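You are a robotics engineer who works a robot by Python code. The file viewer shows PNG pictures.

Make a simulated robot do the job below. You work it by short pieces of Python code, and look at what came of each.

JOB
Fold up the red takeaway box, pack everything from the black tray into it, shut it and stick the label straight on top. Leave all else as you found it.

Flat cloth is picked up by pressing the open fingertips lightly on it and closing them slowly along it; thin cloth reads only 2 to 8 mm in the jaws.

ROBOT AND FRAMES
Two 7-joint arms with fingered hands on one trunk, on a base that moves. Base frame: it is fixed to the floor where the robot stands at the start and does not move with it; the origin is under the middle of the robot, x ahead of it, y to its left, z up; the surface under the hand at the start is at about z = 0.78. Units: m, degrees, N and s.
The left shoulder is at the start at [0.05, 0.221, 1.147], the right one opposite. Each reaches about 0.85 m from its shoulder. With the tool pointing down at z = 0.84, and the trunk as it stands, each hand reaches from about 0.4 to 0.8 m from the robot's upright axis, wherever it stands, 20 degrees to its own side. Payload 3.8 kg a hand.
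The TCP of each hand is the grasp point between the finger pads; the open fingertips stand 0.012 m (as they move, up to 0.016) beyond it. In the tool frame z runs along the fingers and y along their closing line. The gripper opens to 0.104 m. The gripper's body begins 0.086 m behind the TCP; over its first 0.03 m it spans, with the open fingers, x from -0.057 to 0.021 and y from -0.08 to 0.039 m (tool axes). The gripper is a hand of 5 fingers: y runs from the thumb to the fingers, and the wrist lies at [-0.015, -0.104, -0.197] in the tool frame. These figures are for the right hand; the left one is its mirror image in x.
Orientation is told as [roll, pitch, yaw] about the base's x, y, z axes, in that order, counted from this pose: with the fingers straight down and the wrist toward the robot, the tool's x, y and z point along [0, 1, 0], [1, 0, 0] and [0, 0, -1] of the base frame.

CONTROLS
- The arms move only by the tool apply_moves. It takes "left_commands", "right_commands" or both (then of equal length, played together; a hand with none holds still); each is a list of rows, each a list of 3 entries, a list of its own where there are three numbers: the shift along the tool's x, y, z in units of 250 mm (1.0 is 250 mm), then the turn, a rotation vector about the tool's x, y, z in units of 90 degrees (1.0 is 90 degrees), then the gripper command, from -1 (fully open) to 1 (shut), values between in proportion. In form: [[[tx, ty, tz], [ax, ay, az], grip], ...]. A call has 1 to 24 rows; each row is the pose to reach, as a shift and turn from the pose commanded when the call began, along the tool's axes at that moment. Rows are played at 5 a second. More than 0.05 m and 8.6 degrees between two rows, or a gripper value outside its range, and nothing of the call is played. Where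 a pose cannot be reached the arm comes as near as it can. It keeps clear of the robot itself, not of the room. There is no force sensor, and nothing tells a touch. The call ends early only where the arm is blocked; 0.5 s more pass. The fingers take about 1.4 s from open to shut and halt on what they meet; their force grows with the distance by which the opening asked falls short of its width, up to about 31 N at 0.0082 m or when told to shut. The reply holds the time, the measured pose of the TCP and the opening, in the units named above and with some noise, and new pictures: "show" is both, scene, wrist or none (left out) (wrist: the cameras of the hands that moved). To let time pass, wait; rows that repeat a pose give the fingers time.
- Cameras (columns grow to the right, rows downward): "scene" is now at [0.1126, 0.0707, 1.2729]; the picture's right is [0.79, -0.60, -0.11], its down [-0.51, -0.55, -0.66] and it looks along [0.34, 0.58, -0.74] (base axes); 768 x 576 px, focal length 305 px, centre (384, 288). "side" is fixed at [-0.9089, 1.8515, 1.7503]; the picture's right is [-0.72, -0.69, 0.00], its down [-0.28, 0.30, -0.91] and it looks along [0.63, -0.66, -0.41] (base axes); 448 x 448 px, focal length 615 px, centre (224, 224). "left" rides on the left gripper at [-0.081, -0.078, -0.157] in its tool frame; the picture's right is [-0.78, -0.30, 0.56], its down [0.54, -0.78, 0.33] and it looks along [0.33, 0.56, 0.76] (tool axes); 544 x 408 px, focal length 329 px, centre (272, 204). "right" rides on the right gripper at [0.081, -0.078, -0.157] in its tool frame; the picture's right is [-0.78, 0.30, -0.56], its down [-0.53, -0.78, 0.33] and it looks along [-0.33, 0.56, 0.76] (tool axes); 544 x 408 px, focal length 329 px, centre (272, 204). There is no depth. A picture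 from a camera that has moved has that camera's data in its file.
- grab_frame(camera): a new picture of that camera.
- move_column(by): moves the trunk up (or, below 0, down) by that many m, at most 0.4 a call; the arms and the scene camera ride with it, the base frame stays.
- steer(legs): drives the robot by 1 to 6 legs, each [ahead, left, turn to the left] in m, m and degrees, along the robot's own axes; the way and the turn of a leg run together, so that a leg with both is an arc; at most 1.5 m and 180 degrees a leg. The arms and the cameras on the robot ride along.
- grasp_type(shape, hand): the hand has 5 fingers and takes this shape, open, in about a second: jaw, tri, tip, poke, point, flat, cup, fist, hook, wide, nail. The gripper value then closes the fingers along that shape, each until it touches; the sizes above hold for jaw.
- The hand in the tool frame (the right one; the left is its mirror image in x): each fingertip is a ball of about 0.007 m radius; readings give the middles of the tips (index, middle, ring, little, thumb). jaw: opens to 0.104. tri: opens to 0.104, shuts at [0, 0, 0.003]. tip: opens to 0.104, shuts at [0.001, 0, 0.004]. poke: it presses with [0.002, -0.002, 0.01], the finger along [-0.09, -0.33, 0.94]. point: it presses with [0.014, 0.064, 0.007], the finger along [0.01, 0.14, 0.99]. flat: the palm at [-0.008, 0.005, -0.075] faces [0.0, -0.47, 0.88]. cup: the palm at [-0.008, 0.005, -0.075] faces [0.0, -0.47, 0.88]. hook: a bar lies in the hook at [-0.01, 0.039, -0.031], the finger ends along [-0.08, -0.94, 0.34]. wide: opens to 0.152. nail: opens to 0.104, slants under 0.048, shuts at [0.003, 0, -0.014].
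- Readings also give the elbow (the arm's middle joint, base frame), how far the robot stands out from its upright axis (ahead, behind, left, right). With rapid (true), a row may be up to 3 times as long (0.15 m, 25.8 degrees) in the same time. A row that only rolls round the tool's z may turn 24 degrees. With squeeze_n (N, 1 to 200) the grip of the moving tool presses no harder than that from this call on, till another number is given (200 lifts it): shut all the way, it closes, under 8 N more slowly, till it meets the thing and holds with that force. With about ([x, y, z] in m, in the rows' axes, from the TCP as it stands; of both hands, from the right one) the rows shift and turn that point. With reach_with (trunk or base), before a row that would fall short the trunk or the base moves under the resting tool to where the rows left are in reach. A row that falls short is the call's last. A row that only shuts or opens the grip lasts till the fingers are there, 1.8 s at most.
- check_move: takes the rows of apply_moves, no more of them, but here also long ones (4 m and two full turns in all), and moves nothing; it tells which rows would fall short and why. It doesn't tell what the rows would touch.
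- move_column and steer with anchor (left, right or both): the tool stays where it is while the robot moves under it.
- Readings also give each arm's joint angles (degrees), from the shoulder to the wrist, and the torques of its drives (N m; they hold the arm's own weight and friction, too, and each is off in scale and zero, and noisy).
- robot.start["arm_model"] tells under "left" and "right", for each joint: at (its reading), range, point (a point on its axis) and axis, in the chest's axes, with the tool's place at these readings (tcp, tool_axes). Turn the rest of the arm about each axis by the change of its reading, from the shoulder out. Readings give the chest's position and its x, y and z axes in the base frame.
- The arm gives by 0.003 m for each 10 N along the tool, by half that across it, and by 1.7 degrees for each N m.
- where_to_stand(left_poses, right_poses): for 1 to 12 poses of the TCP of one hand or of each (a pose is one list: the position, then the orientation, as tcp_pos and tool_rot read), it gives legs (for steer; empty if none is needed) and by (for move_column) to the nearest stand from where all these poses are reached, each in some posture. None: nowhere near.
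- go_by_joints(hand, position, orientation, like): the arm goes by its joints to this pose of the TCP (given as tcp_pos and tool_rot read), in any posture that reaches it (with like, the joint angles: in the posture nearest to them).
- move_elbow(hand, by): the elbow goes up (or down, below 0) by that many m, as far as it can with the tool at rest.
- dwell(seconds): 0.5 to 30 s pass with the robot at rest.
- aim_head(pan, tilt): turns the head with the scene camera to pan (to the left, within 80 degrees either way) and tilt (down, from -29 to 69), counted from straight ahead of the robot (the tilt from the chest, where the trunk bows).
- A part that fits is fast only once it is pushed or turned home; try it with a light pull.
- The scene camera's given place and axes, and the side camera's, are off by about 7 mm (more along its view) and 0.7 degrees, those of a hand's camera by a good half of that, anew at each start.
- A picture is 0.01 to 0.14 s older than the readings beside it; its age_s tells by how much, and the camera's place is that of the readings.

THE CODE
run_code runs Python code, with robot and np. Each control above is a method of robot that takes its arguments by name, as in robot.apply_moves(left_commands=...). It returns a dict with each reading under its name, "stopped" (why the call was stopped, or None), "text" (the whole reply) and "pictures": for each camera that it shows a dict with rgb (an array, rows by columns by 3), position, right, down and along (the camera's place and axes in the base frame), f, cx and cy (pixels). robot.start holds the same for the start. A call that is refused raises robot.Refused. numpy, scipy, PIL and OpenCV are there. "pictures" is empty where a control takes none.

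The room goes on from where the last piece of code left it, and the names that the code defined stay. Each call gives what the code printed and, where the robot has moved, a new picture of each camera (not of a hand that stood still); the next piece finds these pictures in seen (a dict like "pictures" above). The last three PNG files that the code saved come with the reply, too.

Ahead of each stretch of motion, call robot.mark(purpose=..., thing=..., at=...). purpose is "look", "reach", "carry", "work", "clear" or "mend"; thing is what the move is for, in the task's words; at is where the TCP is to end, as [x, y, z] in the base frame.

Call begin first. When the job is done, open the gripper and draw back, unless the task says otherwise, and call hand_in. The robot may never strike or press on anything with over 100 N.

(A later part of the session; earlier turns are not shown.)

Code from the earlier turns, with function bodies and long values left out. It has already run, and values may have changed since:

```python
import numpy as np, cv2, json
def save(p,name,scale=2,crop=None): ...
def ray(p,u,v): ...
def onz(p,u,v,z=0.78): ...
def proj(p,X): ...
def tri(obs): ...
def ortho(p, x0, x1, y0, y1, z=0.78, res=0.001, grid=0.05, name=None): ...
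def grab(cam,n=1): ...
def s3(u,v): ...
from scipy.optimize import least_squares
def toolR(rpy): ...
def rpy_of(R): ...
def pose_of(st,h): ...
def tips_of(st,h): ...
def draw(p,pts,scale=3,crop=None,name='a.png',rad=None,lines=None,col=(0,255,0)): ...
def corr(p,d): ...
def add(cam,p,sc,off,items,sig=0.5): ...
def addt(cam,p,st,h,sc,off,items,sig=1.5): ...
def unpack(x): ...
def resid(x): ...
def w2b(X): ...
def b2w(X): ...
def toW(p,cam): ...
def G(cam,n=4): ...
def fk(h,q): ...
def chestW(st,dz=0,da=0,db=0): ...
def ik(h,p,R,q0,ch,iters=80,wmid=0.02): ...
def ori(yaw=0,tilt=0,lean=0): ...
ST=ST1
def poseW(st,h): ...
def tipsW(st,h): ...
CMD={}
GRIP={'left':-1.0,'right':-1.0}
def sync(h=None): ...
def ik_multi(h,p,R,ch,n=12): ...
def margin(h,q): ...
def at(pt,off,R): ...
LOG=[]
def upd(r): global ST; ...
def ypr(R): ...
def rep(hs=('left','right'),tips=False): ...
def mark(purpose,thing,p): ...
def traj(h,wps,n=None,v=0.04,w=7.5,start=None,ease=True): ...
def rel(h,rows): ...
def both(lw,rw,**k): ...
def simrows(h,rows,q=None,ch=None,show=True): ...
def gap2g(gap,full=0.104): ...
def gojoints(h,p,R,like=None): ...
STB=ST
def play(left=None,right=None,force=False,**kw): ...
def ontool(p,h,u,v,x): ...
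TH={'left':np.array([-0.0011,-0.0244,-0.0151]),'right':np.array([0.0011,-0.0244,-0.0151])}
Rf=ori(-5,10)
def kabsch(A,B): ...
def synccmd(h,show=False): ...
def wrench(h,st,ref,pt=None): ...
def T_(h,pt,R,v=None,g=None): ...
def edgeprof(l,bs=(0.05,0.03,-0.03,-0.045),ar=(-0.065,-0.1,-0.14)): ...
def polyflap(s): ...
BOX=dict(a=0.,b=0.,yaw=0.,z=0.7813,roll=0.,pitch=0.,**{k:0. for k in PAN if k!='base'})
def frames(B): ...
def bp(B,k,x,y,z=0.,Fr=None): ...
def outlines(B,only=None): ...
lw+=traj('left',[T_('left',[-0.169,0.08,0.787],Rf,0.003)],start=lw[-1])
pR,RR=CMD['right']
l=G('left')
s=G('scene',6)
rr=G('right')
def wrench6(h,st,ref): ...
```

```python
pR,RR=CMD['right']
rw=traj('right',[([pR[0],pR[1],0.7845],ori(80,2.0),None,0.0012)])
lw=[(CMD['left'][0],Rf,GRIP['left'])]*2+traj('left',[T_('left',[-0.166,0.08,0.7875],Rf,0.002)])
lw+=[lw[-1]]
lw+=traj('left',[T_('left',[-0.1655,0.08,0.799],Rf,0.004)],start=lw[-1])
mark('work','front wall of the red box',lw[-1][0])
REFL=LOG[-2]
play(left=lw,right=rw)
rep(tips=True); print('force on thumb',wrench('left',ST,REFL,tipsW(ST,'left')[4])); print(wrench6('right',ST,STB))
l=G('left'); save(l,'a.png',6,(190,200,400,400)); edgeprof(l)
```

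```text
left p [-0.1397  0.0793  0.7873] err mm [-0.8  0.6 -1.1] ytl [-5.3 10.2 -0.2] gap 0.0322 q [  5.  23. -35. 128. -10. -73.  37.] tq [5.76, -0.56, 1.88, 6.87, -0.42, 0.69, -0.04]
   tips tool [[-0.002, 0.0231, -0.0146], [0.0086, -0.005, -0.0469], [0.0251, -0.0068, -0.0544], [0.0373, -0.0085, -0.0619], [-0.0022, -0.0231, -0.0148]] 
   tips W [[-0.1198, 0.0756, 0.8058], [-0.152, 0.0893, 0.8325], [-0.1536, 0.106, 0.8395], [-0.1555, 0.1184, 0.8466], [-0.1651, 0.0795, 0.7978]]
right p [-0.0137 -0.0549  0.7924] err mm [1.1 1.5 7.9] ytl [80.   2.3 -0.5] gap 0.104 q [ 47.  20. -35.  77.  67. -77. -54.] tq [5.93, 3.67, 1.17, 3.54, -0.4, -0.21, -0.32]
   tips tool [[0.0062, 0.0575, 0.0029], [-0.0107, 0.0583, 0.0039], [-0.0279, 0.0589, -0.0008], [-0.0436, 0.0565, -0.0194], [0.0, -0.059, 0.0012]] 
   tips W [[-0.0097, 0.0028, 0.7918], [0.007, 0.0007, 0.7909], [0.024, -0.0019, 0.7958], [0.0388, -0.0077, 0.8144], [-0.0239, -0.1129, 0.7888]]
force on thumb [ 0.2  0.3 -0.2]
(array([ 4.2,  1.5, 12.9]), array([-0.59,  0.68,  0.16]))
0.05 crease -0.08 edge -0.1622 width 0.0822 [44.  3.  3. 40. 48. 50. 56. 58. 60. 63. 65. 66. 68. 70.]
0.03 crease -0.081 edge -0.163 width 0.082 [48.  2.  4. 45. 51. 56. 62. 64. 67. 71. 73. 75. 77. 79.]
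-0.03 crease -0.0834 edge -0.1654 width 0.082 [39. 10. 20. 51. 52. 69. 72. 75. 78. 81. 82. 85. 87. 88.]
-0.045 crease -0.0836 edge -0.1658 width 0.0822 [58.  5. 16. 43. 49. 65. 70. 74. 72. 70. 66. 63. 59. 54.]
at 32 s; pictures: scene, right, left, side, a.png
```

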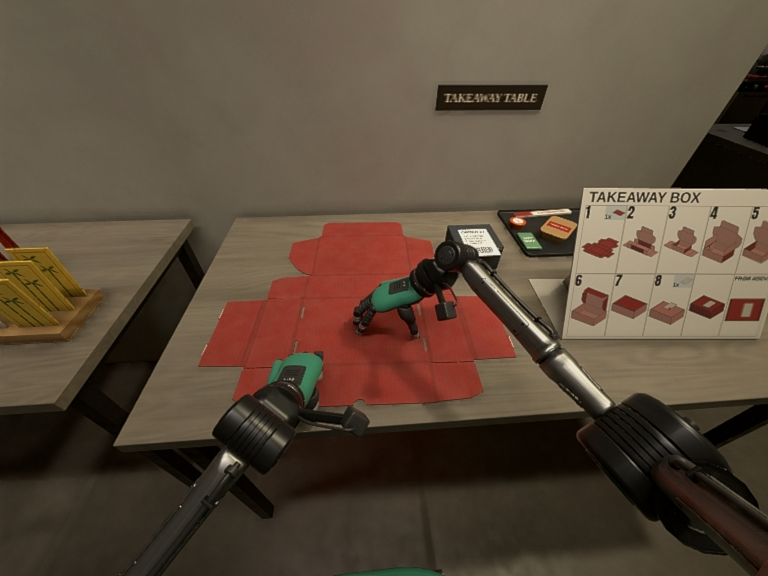

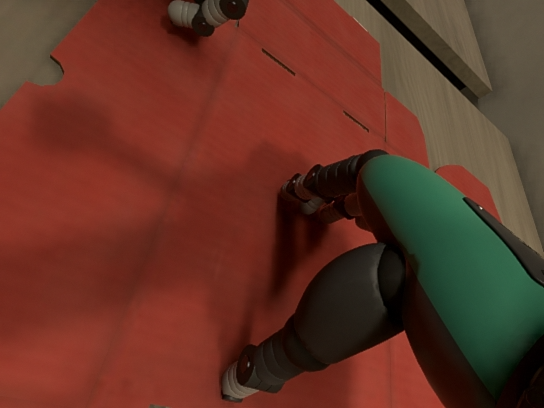

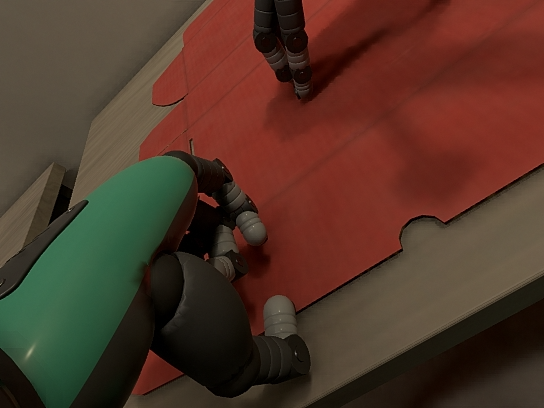

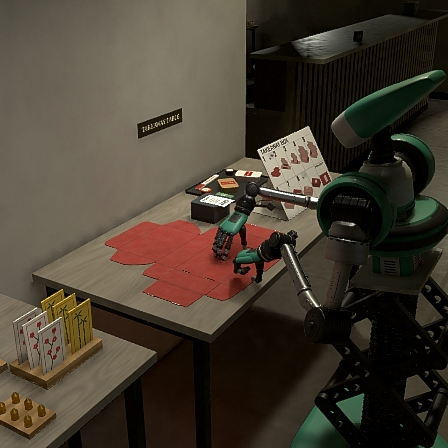

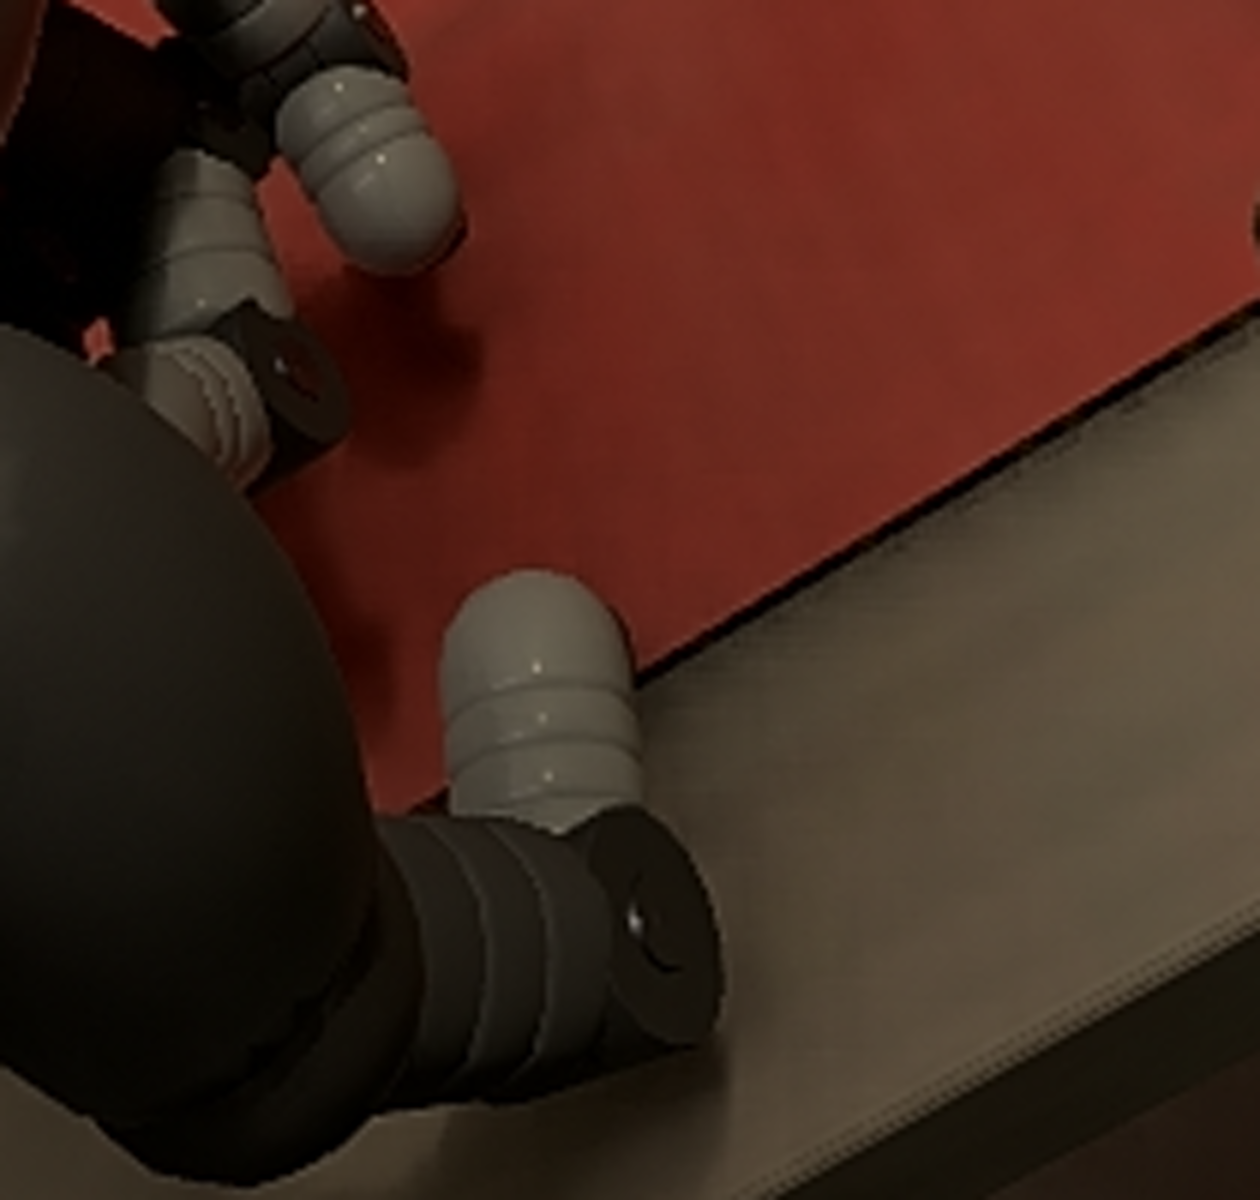

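```python
pR,RR=CMD['right']
Rg=ori(-5,35)
rw=[([pR[0],pR[1],0.786],ori(80,1.0),None,0.0015),([pR[0]-0.066,pR[1]-0.002,0.786],ori(82,1.0),None,0.009)]
lw=[T_('left',[-0.20,0.085,0.805],ori(-5,18)),T_('left',[-0.255,0.09,0.80],ori(-5,30)),T_('left',[-0.262,0.09,0.772],Rg)]
b=both(lw,rw); simrows('left',b['left'])
mark('carry','red box blank to the table edge',rw[-1][0])
play(**b); rep(tips=True); print(wrench6('right',ST,STB))
s=G('scene',6); l=G('left'); BOX.update(a=-0.056,b=0,yaw=0)
draw(s,[],4,(160,220,560,480),'a.png',lines=outlines(BOX)); draw(l,[],3,None,'b.png',lines=outlines(BOX));
```

```text
left 10 rows worst [0.    0.002] margin 5 q [-23.  37. -42. 133. -67. -49.  78.] elbow [-0.63  0.38  0.92]
left p [-0.2328  0.0895  0.7743] err mm [0.5 0.9 0.7] ytl [-5.  35.1 -0.2] gap 0.0321 q [-28.  32. -38. 133. -68. -44.  76.] tq [-0.56, 0.61, 0.18, 7.03, -0.63, 0.2, -0.05]
   tips tool [[-0.002, 0.0231, -0.0146], [0.0086, -0.005, -0.0469], [0.0251, -0.0068, -0.0544], [0.0373, -0.0085, -0.0619], [-0.002, -0.0241, -0.0151]] 
   tips W [[-0.2225, 0.0867, 0.7995], [-0.263, 0.1009, 0.8098], [-0.2673, 0.1179, 0.8148], [-0.2719, 0.1305, 0.8199], [-0.2613, 0.09, 0.7728]]
right p [-0.0777 -0.0582  0.792 ] err mm [3.  0.2 6. ] ytl [82.1  1.5 -0.7] gap 0.0942 q [ 38.  27. -34.  94.  66. -78. -48.] tq [4.48, 2.56, -0.24, 3.65, 0.2, -0.87, 0.0]
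   tips tool [[0.0062, 0.0575, 0.0029], [-0.0104, 0.0599, 0.0046], [-0.0279, 0.0589, -0.0008], [-0.0436, 0.0565, -0.0194], [0.0016, -0.0574, 0.001]] 
   tips W [[-0.0759, -0.0003, 0.7905], [-0.0591, -0.0002, 0.7891], [-0.042, -0.0037, 0.7947], [-0.0271, -0.0087, 0.8134], [-0.0872, -0.1148, 0.7895]]
(array([ 7. , -0. , 14.5]), array([-0.49,  0.46,  0.28]))
at 35 s; pictures: scene, right, left, side, a.png, b.png
```

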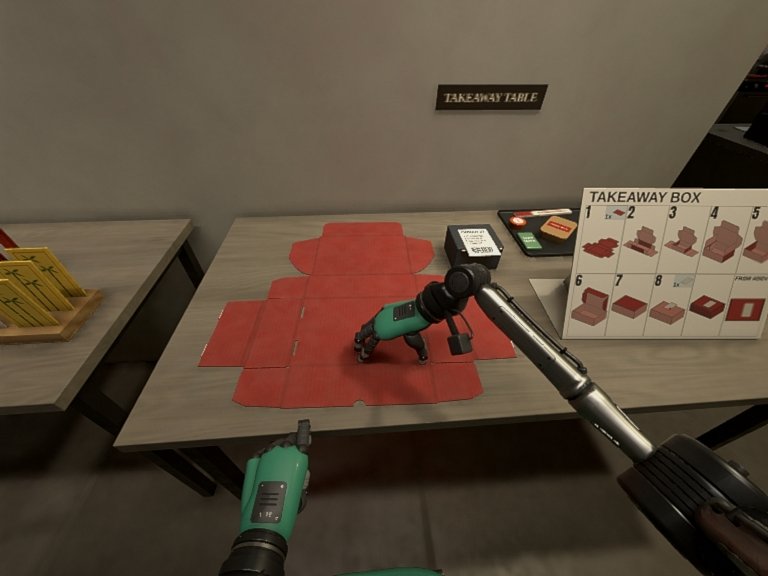

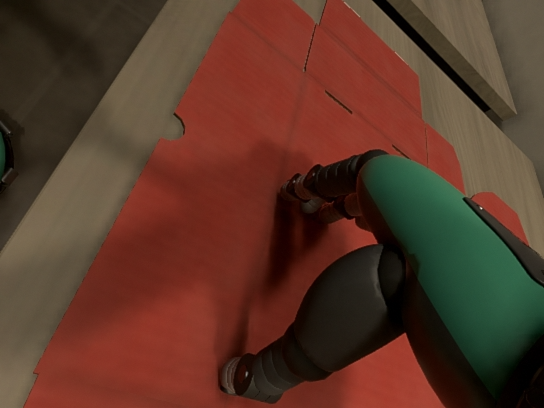

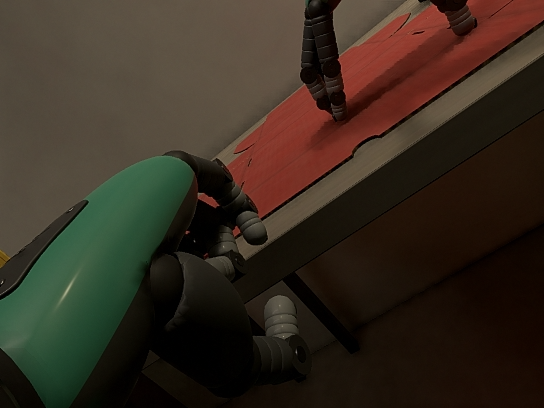

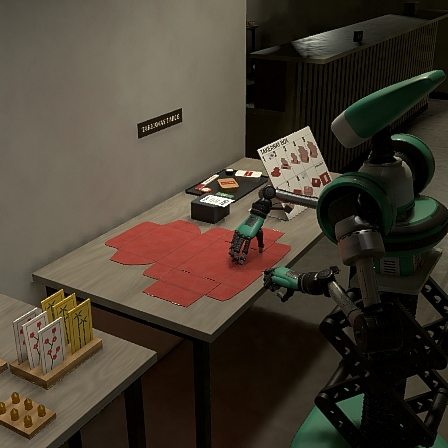

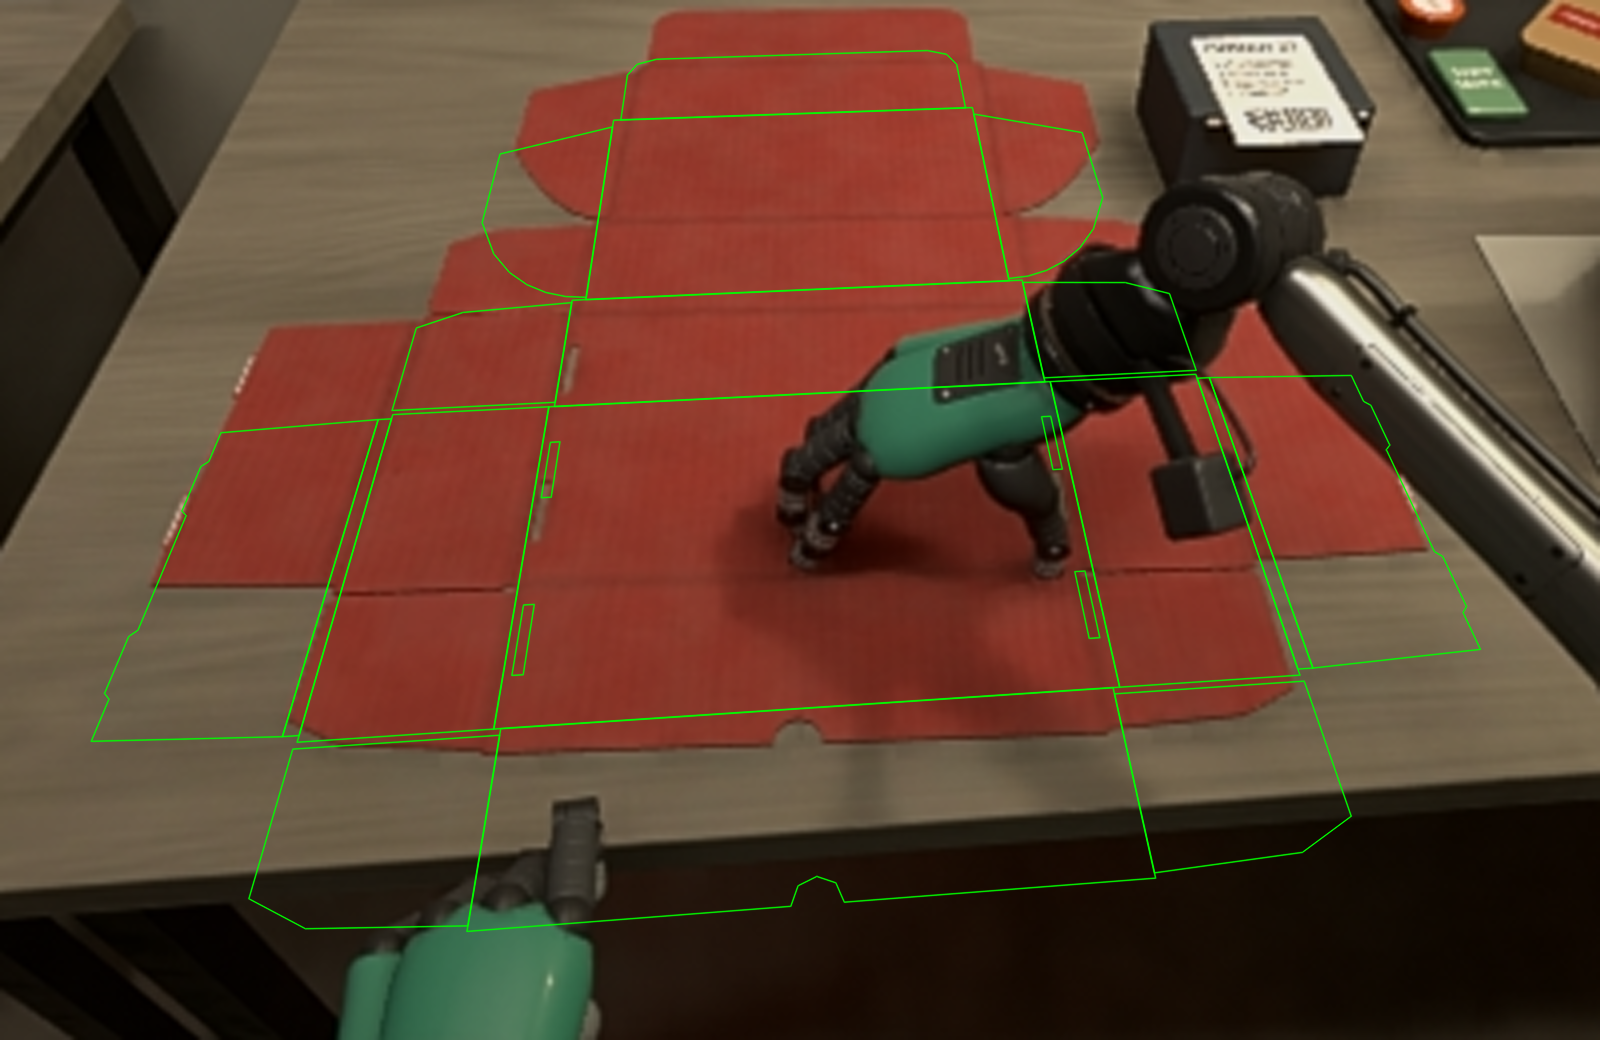

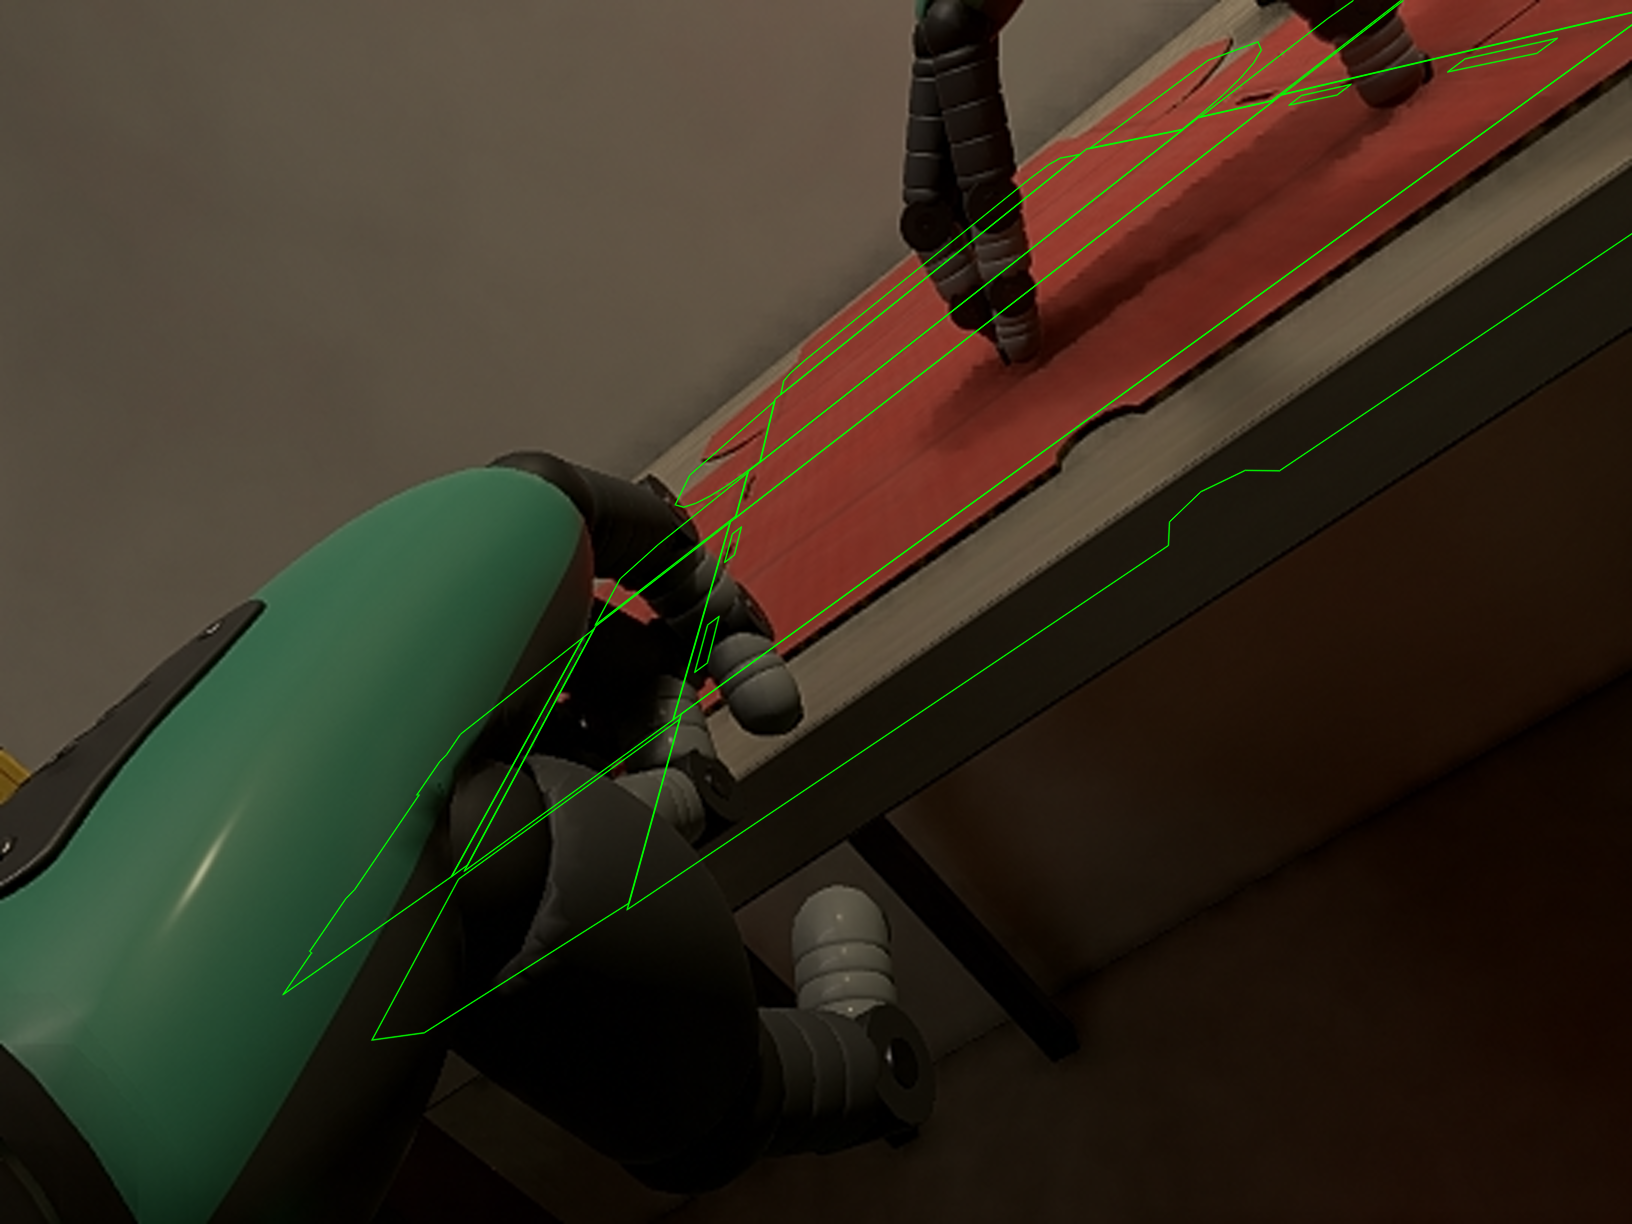

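```python
def fitbox(obs,free,B=None,prior=None,show=True):
    """obs: (pic,panel,x,y,u,v[,z])"""
    B=dict(B or BOX)
    def res(x):
        B.update(dict(zip(free,x))); Fr=frames(B); r=[]
        for o in obs: r+=list(proj(o[0],bp(B,o[1],o[2],o[3],o[6] if len(o)>6 else 0.,Fr))-[o[4],o[5]])
        for k,(m,sd) in (prior or {}).items(): r.append((B[k]-m)/sd)
        return np.array(r)
    so=least_squares(res,[B[k] for k in free],x_scale=[0.001 if k in 'abz' else 0.3 for k in free]); r=res(so.x)
    if show: print({k:round(float(B[k]),4) for k in free},'res',np.abs(r).max().round(1),r.round(1) if np.abs(r).max()>2 else '')
    return B
def px(p,sc,off,items): return [(p,i[0],i[1],i[2],off[0]+i[3]/sc,off[1]+i[4]/sc)+tuple(i[5:]) for i in items]
BOX=fitbox(px(s,4,(160,220),[('IL',.0853,.0807,270,328),('IL',-.0853,.0807,152,585),('IR',-.0853,-.0807,1428,549),('base',.049,.1314,571,369),('base',-.049,.1314,541,516),('F',-.082,-.135,1108,734),('fL',.1465,.073,530,91),('fR',.1465,-.073,1085,85)]),['a','b','yaw'])
def chk(h,wps,**k):
    rows=[(np.array(CMD[h][0] if w[0] is None else w[0]),w[1],GRIP[h]) for w in wps]
    c=robot.check_move(**{h+'_commands':rel(h,rows)}); print(h,c['text'].split('\n')[0][:400])
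for yaw,tilt,b_ in((-5,35,0.10),(-25,35,0.11),(-25,30,0.11),(-40,35,0.11)):
    R_=ori(yaw,tilt); w=[T_('left',[-0.30,0.25,0.80],R_),T_('left',[-0.315,b_+0.02,0.768],R_),T_('left',[-0.286,b_,0.768],R_),T_('left',[-0.26,b_,0.84],R_),T_('left',[-0.19,b_,0.85],R_)]
    chk('left',w); o=simrows('left',traj('left',w)); print('   min wrist a',min(p[5][0] for q,p in o).round(3))
R_=ori(-15,-10); chk('left',[([-0.1,0.2,0.86],ori(-10,10)),([0.09,0.27,0.78],R_),([-0.04,0.27,0.78],R_)])
R_=ori(15,-10); chk('right',[([-0.05,-0.1,0.86],ori(50,0)),([0.04,-0.27,0.80],R_),([-0.09,-0.27,0.80],R_)])
```

```text
{'a': 0.0097, 'b': -0.0002, 'yaw': -2.0849} res 0.8 
left left hand would fall short: row 4 (row 4: joint 4 at its end (1 is at the shoulder); short by 0.013 m and 0.0 degrees; another posture of the arm reaches the last pose; with reach_with the robot looks for a place from which the rows are in reach)
left 14 rows worst [0.025 3.048] margin 2 q [  0.  44. -45. 140. -40. -62.  67.] elbow [-0.53  0.41  0.92]
   min wrist a -0.481
left left hand would fall short: row 4 (row 4: joint 4 at its end (1 is at the shoulder); short by 0.023 m and 0.0 degrees; another posture of the arm reaches the last pose; with reach_with the robot looks for a place from which the rows are in reach)
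left 13 rows worst [0.041 4.523] margin 2 q [  4.  63. -42. 141. -27. -39.  73.] elbow [-0.51  0.47  1.  ]
   min wrist a -0.459
left left hand would fall short: row 4, 5 (row 4: joint 4 at its end (1 is at the shoulder); short by 0.036 m and 0.0 degrees; another posture of the arm reaches the last pose; with reach_with the robot looks for a place from which the rows are in reach)
left 13 rows worst [0.055 6.048] margin 2 q [  9.  63. -43. 141. -15. -42.  64.] elbow [-0.5   0.47  1.  ]
   min wrist a -0.45
left left hand would fall short: row 4 (row 4: joint 4 at its end (1 is at the shoulder); short by 0.004 m and 0.0 degrees; another posture of the arm reaches the last pose; with reach_with the robot looks for a place from which the rows are in reach)
left 14 rows worst [0.012 1.289] margin 2 q [ 12.  72. -45. 137. -20. -20.  72.] elbow [-0.49  0.49  1.04]
   min wrist a -0.434
left every row is in reach
right every row is in reach
at 38 s; pictures: scene, side
```

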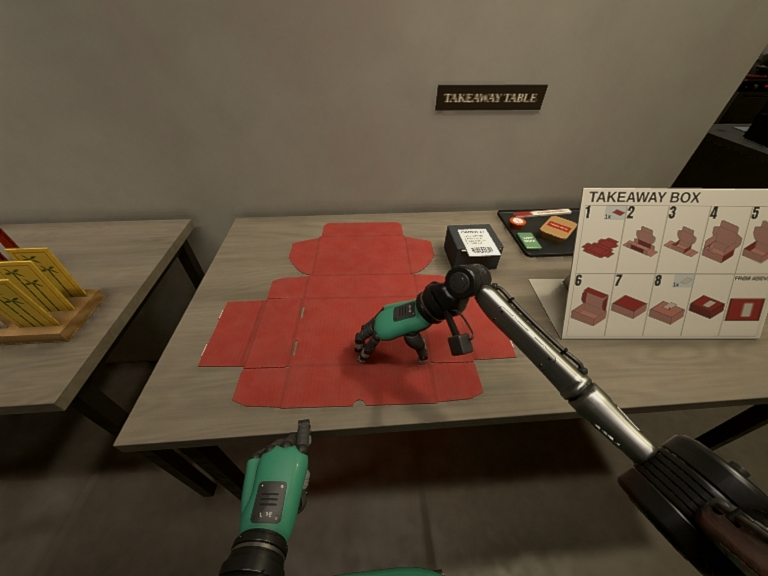

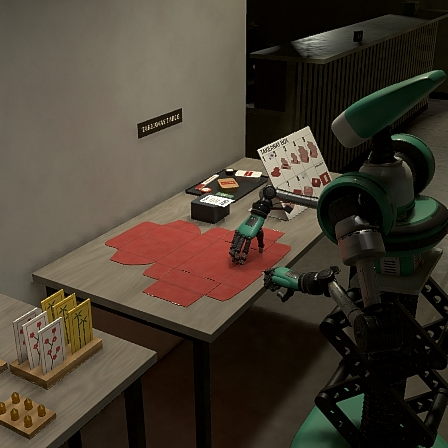

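```python
mark('reach','side flaps of the red box',[0.04,-0.27,0.80])
r=upd(robot.move_column(by=0.07)); synccmd('left'); synccmd('right'); rep()
IX={'left':np.array([-0.002,0.0231,-0.0146]),'right':np.array([0.002,0.0231,-0.0146])}
MID={'right':np.array([-0.0108,0.0587,0.0038]),'left':np.array([0.0108,0.0587,0.0038])}
def P_(pt,off,R,v=None,g=None): return (at(pt,off,R),R,g)+(() if v is None else (v,))
RLh=ori(-10,-10);RRh=ori(15,-10)
lw=[P_([0.10,0.25,0.83],IX['left'],RLh),P_([0.124,0.265,0.80],IX['left'],RLh,0.025),P_([0.124,0.265,0.7868],IX['left'],RLh,0.007)]
rw=[P_([0.08,-0.25,0.83],MID['right'],RRh),P_([0.104,-0.271,0.80],MID['right'],RRh,0.025),P_([0.104,-0.271,0.786],MID['right'],RRh,0.007)]
b=both(lw,rw); o=simrows('right',b['right']); print([p[3].round(2) for q,p in o[::3]]); simrows('left',b['left'])
play(**b); rep(tips=True)
s=G('scene',4); l=G('left'); rr=G('right')
draw(s,[],3,(120,200,600,500),'a.png',lines=outlines(BOX));draw(l,[],2,None,'b.png',lines=outlines(BOX));draw(rr,[],2,None,'c.png',lines=outlines(BOX));
```

```text
left p [-0.2327  0.0892  0.8414] err mm [ 0.8  0.3 -2.2] ytl [-5.1 35.   0.1] gap 0.0321 q [-40.  11. -24. 130. -63. -24.  58.] tq [-1.73, -0.53, -1.51, 7.5, -0.23, 0.5, -0.11]
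right p [-0.0822 -0.0592  0.856 ] err mm [-1.1 -0.7  0.3] ytl [82.   1.2  0.2] gap 0.1016 q [ 37.  25. -37.  88.  68. -76. -50.] tq [11.51, 2.34, 5.28, 6.98, 0.51, 0.49, -0.12]
right 14 rows worst [0.    0.001] margin 41 q [ 47.  31. -39.  60.  48. -60.  -3.] elbow [-0.34 -0.35  1.05]
[array([-0.37, -0.34,  1.01]), array([-0.37, -0.36,  1.02]), array([-0.37, -0.38,  1.04]), array([-0.35, -0.37,  1.05]), array([-0.34, -0.36,  1.05])]
left 14 rows worst [0.001 0.123] margin 11 q [ 66.  11. -34.  13.  45. -47. -18.] elbow [-0.27  0.26  1.11]
left p [0.0998 0.2703 0.7774] err mm [ 0.4 -1.   1. ] ytl [-10.   -9.9  -0.1] gap 0.0321 q [ 64.  11. -29.  16.  39. -48. -17.] tq [16.96, 1.54, 0.72, 6.0, 0.12, 0.5, -0.04]
   tips tool [[-0.002, 0.0231, -0.0146], [0.0086, -0.005, -0.0469], [0.0251, -0.0068, -0.0544], [0.0373, -0.0085, -0.0619], [-0.002, -0.0241, -0.0151]] 
   tips W [[0.1243, 0.264, 0.7878], [0.1044, 0.2783, 0.8244], [0.1068, 0.2947, 0.8321], [0.1085, 0.3068, 0.8398], [0.0786, 0.2721, 0.7964]]
right p [ 0.047  -0.2752  0.8012] err mm [1.  0.2 1.3] ytl [15.3 -9.4  0.1] gap 0.1016 q [ 44.  27. -28.  60.  41. -63.  -8.] tq [10.15, 5.07, 3.16, 5.72, -0.06, 0.31, -0.1]
   tips tool [[0.0062, 0.0575, 0.0029], [-0.011, 0.0583, 0.0044], [-0.0279, 0.0589, -0.0008], [-0.0436, 0.0565, -0.0194], [-0.0006, -0.0591, 0.0015]] 
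   tips W [[0.0997, -0.2544, 0.789], [0.1047, -0.2708, 0.7873], [0.1105, -0.2867, 0.7923], [0.1153, -0.3017, 0.811], [-0.0093, -0.2912, 0.8094]]
at 43 s; pictures: scene, right, left, side, a.png, b.png, c.png
```

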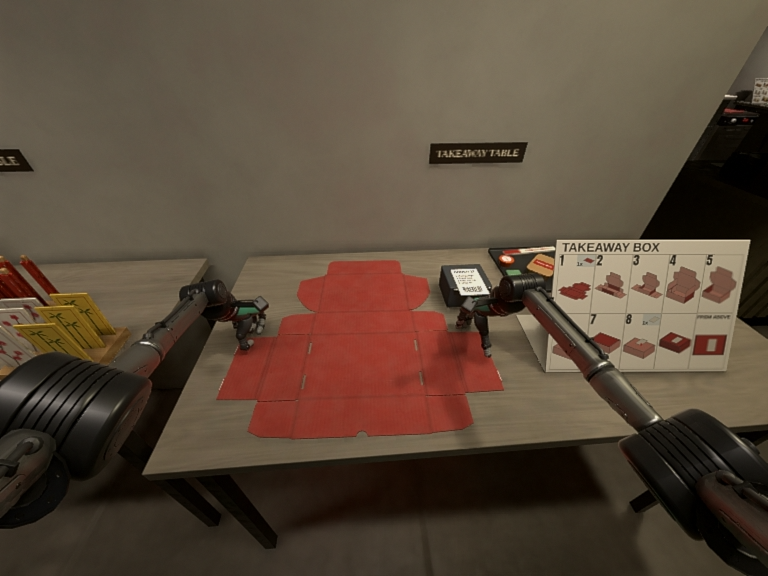

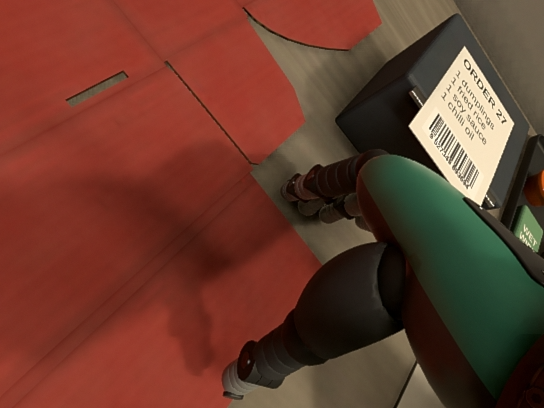

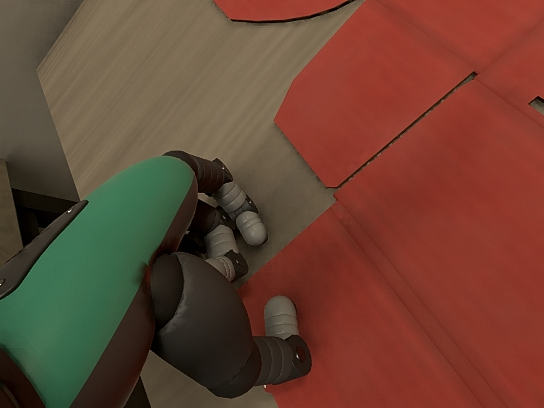

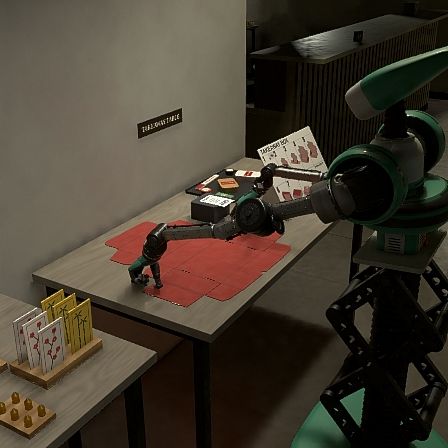

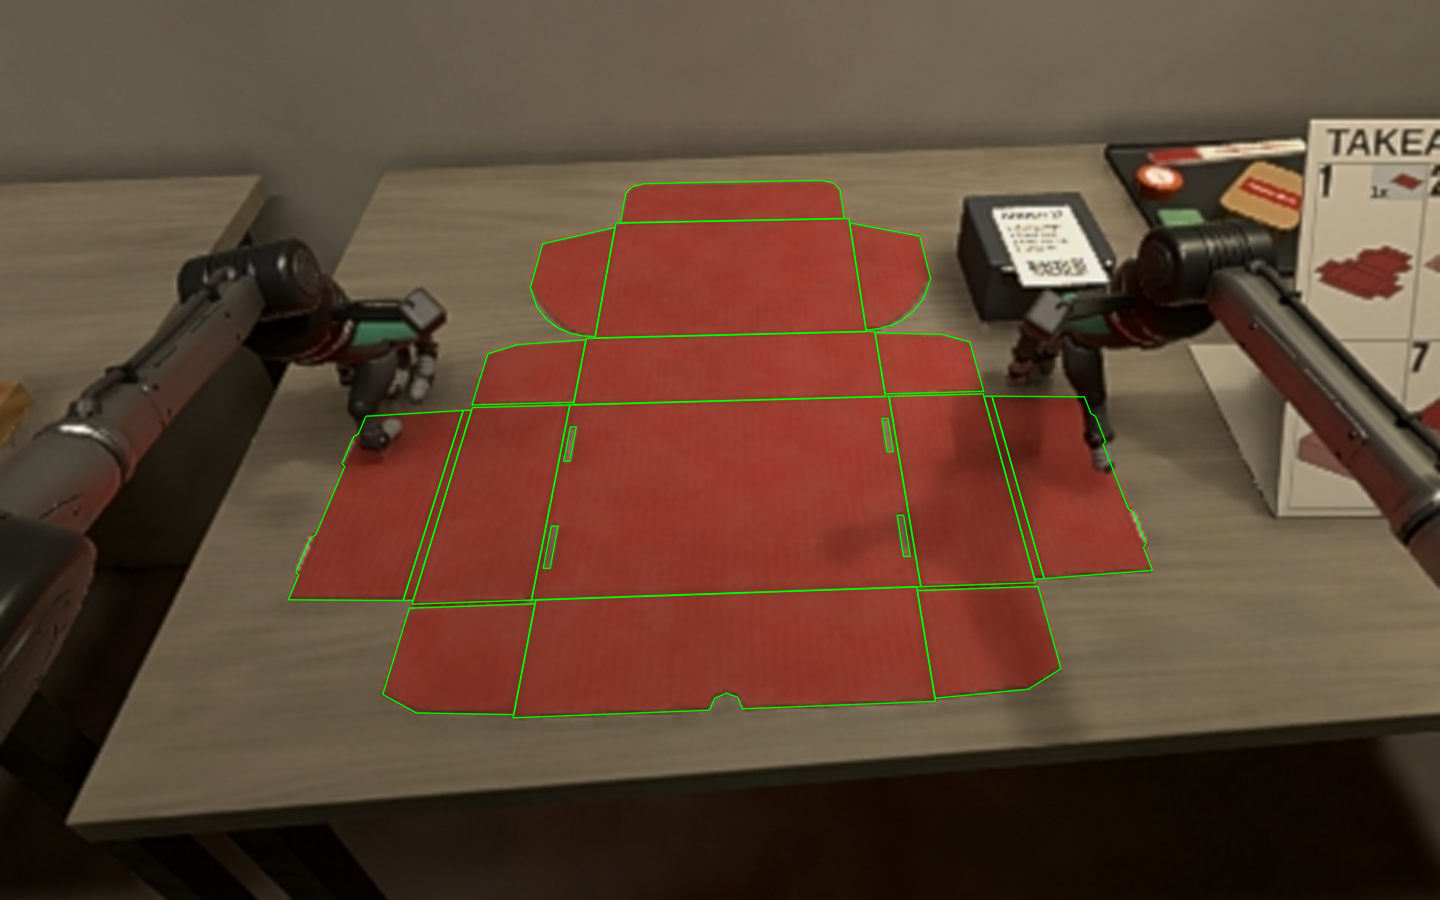

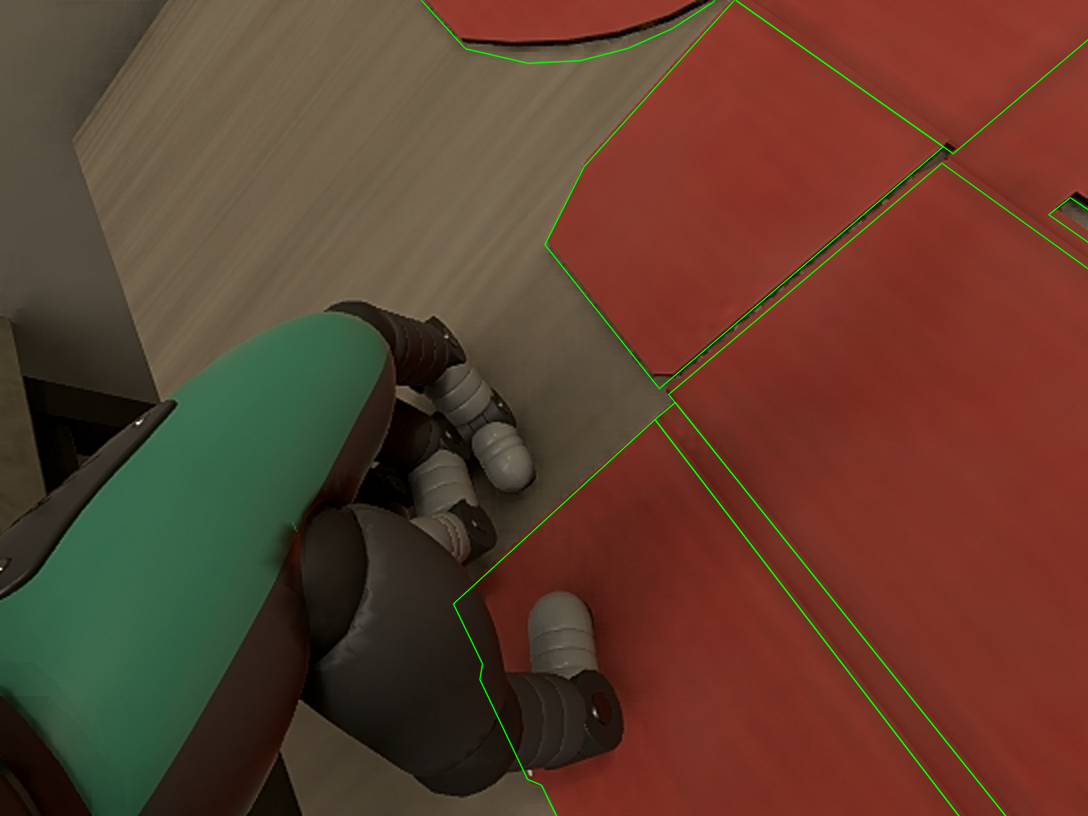

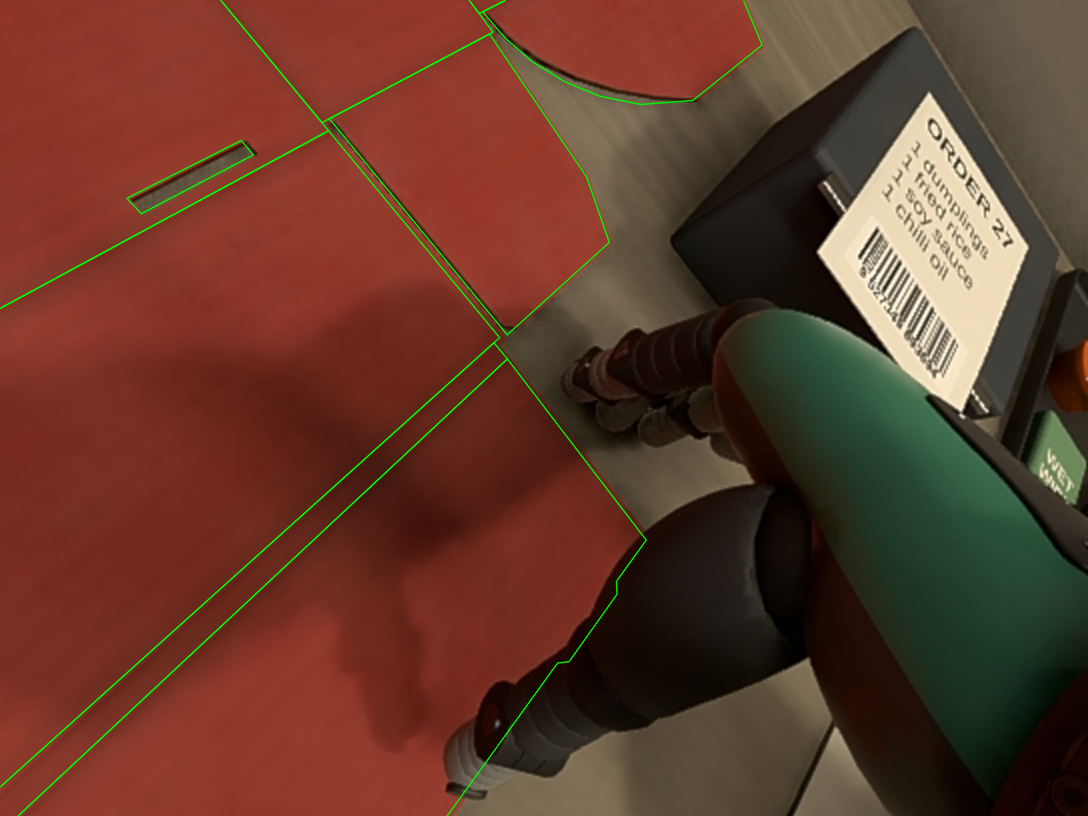

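```python
lw=[P_([-0.035,0.268,0.7865],IX['left'],RLh,0.012)]
rw=[P_([-0.034,-0.268,0.7858],MID['right'],RRh,0.012)]
mark('carry','red box blank to the table edge',rw[-1][0])
play(**both(lw,rw)); rep(tips=True)
s=G('scene',4); l=G('left'); rr=G('right'); BOX.update(a=-0.128,yaw=0)
draw(s,[],3,(120,230,600,560),'a.png',lines=outlines(BOX));
```

```text
left p [-0.0581  0.274   0.7772] err mm [ 1.5 -0.3  1.1] ytl [-10.1  -9.5   0. ] gap 0.0322 q [ 21.  36. -24.  90.  36. -65.   9.] tq [8.43, 5.31, 3.51, 4.15, 0.13, -0.28, -0.2]
   tips tool [[-0.002, 0.0231, -0.0146], [0.0086, -0.005, -0.0469], [0.0251, -0.0068, -0.0544], [0.0373, -0.0085, -0.0619], [-0.002, -0.0241, -0.0151]] 
   tips W [[-0.0336, 0.2676, 0.7878], [-0.0538, 0.282, 0.8243], [-0.0514, 0.2983, 0.832], [-0.0497, 0.3104, 0.8397], [-0.0794, 0.2758, 0.7961]]
right p [-0.0916 -0.2734  0.8028] err mm [ 0.4 -1.1  3.1] ytl [15.3 -9.5  0.1] gap 0.0991 q [ 15.  44. -20. 101.  41. -67.   8.] tq [5.91, 8.27, 4.9, 5.86, 0.13, 0.18, -0.12]
   tips tool [[0.0056, 0.0586, 0.0026], [-0.011, 0.0583, 0.0044], [-0.0279, 0.0589, -0.0008], [-0.0436, 0.0565, -0.0194], [-0.0006, -0.0591, 0.0015]] 
   tips W [[-0.0377, -0.2529, 0.7906], [-0.0339, -0.2691, 0.7888], [-0.0281, -0.285, 0.7938], [-0.0233, -0.3, 0.8125], [-0.1479, -0.2894, 0.8111]]
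at 46 s; pictures: scene, right, left, side, a.png
```

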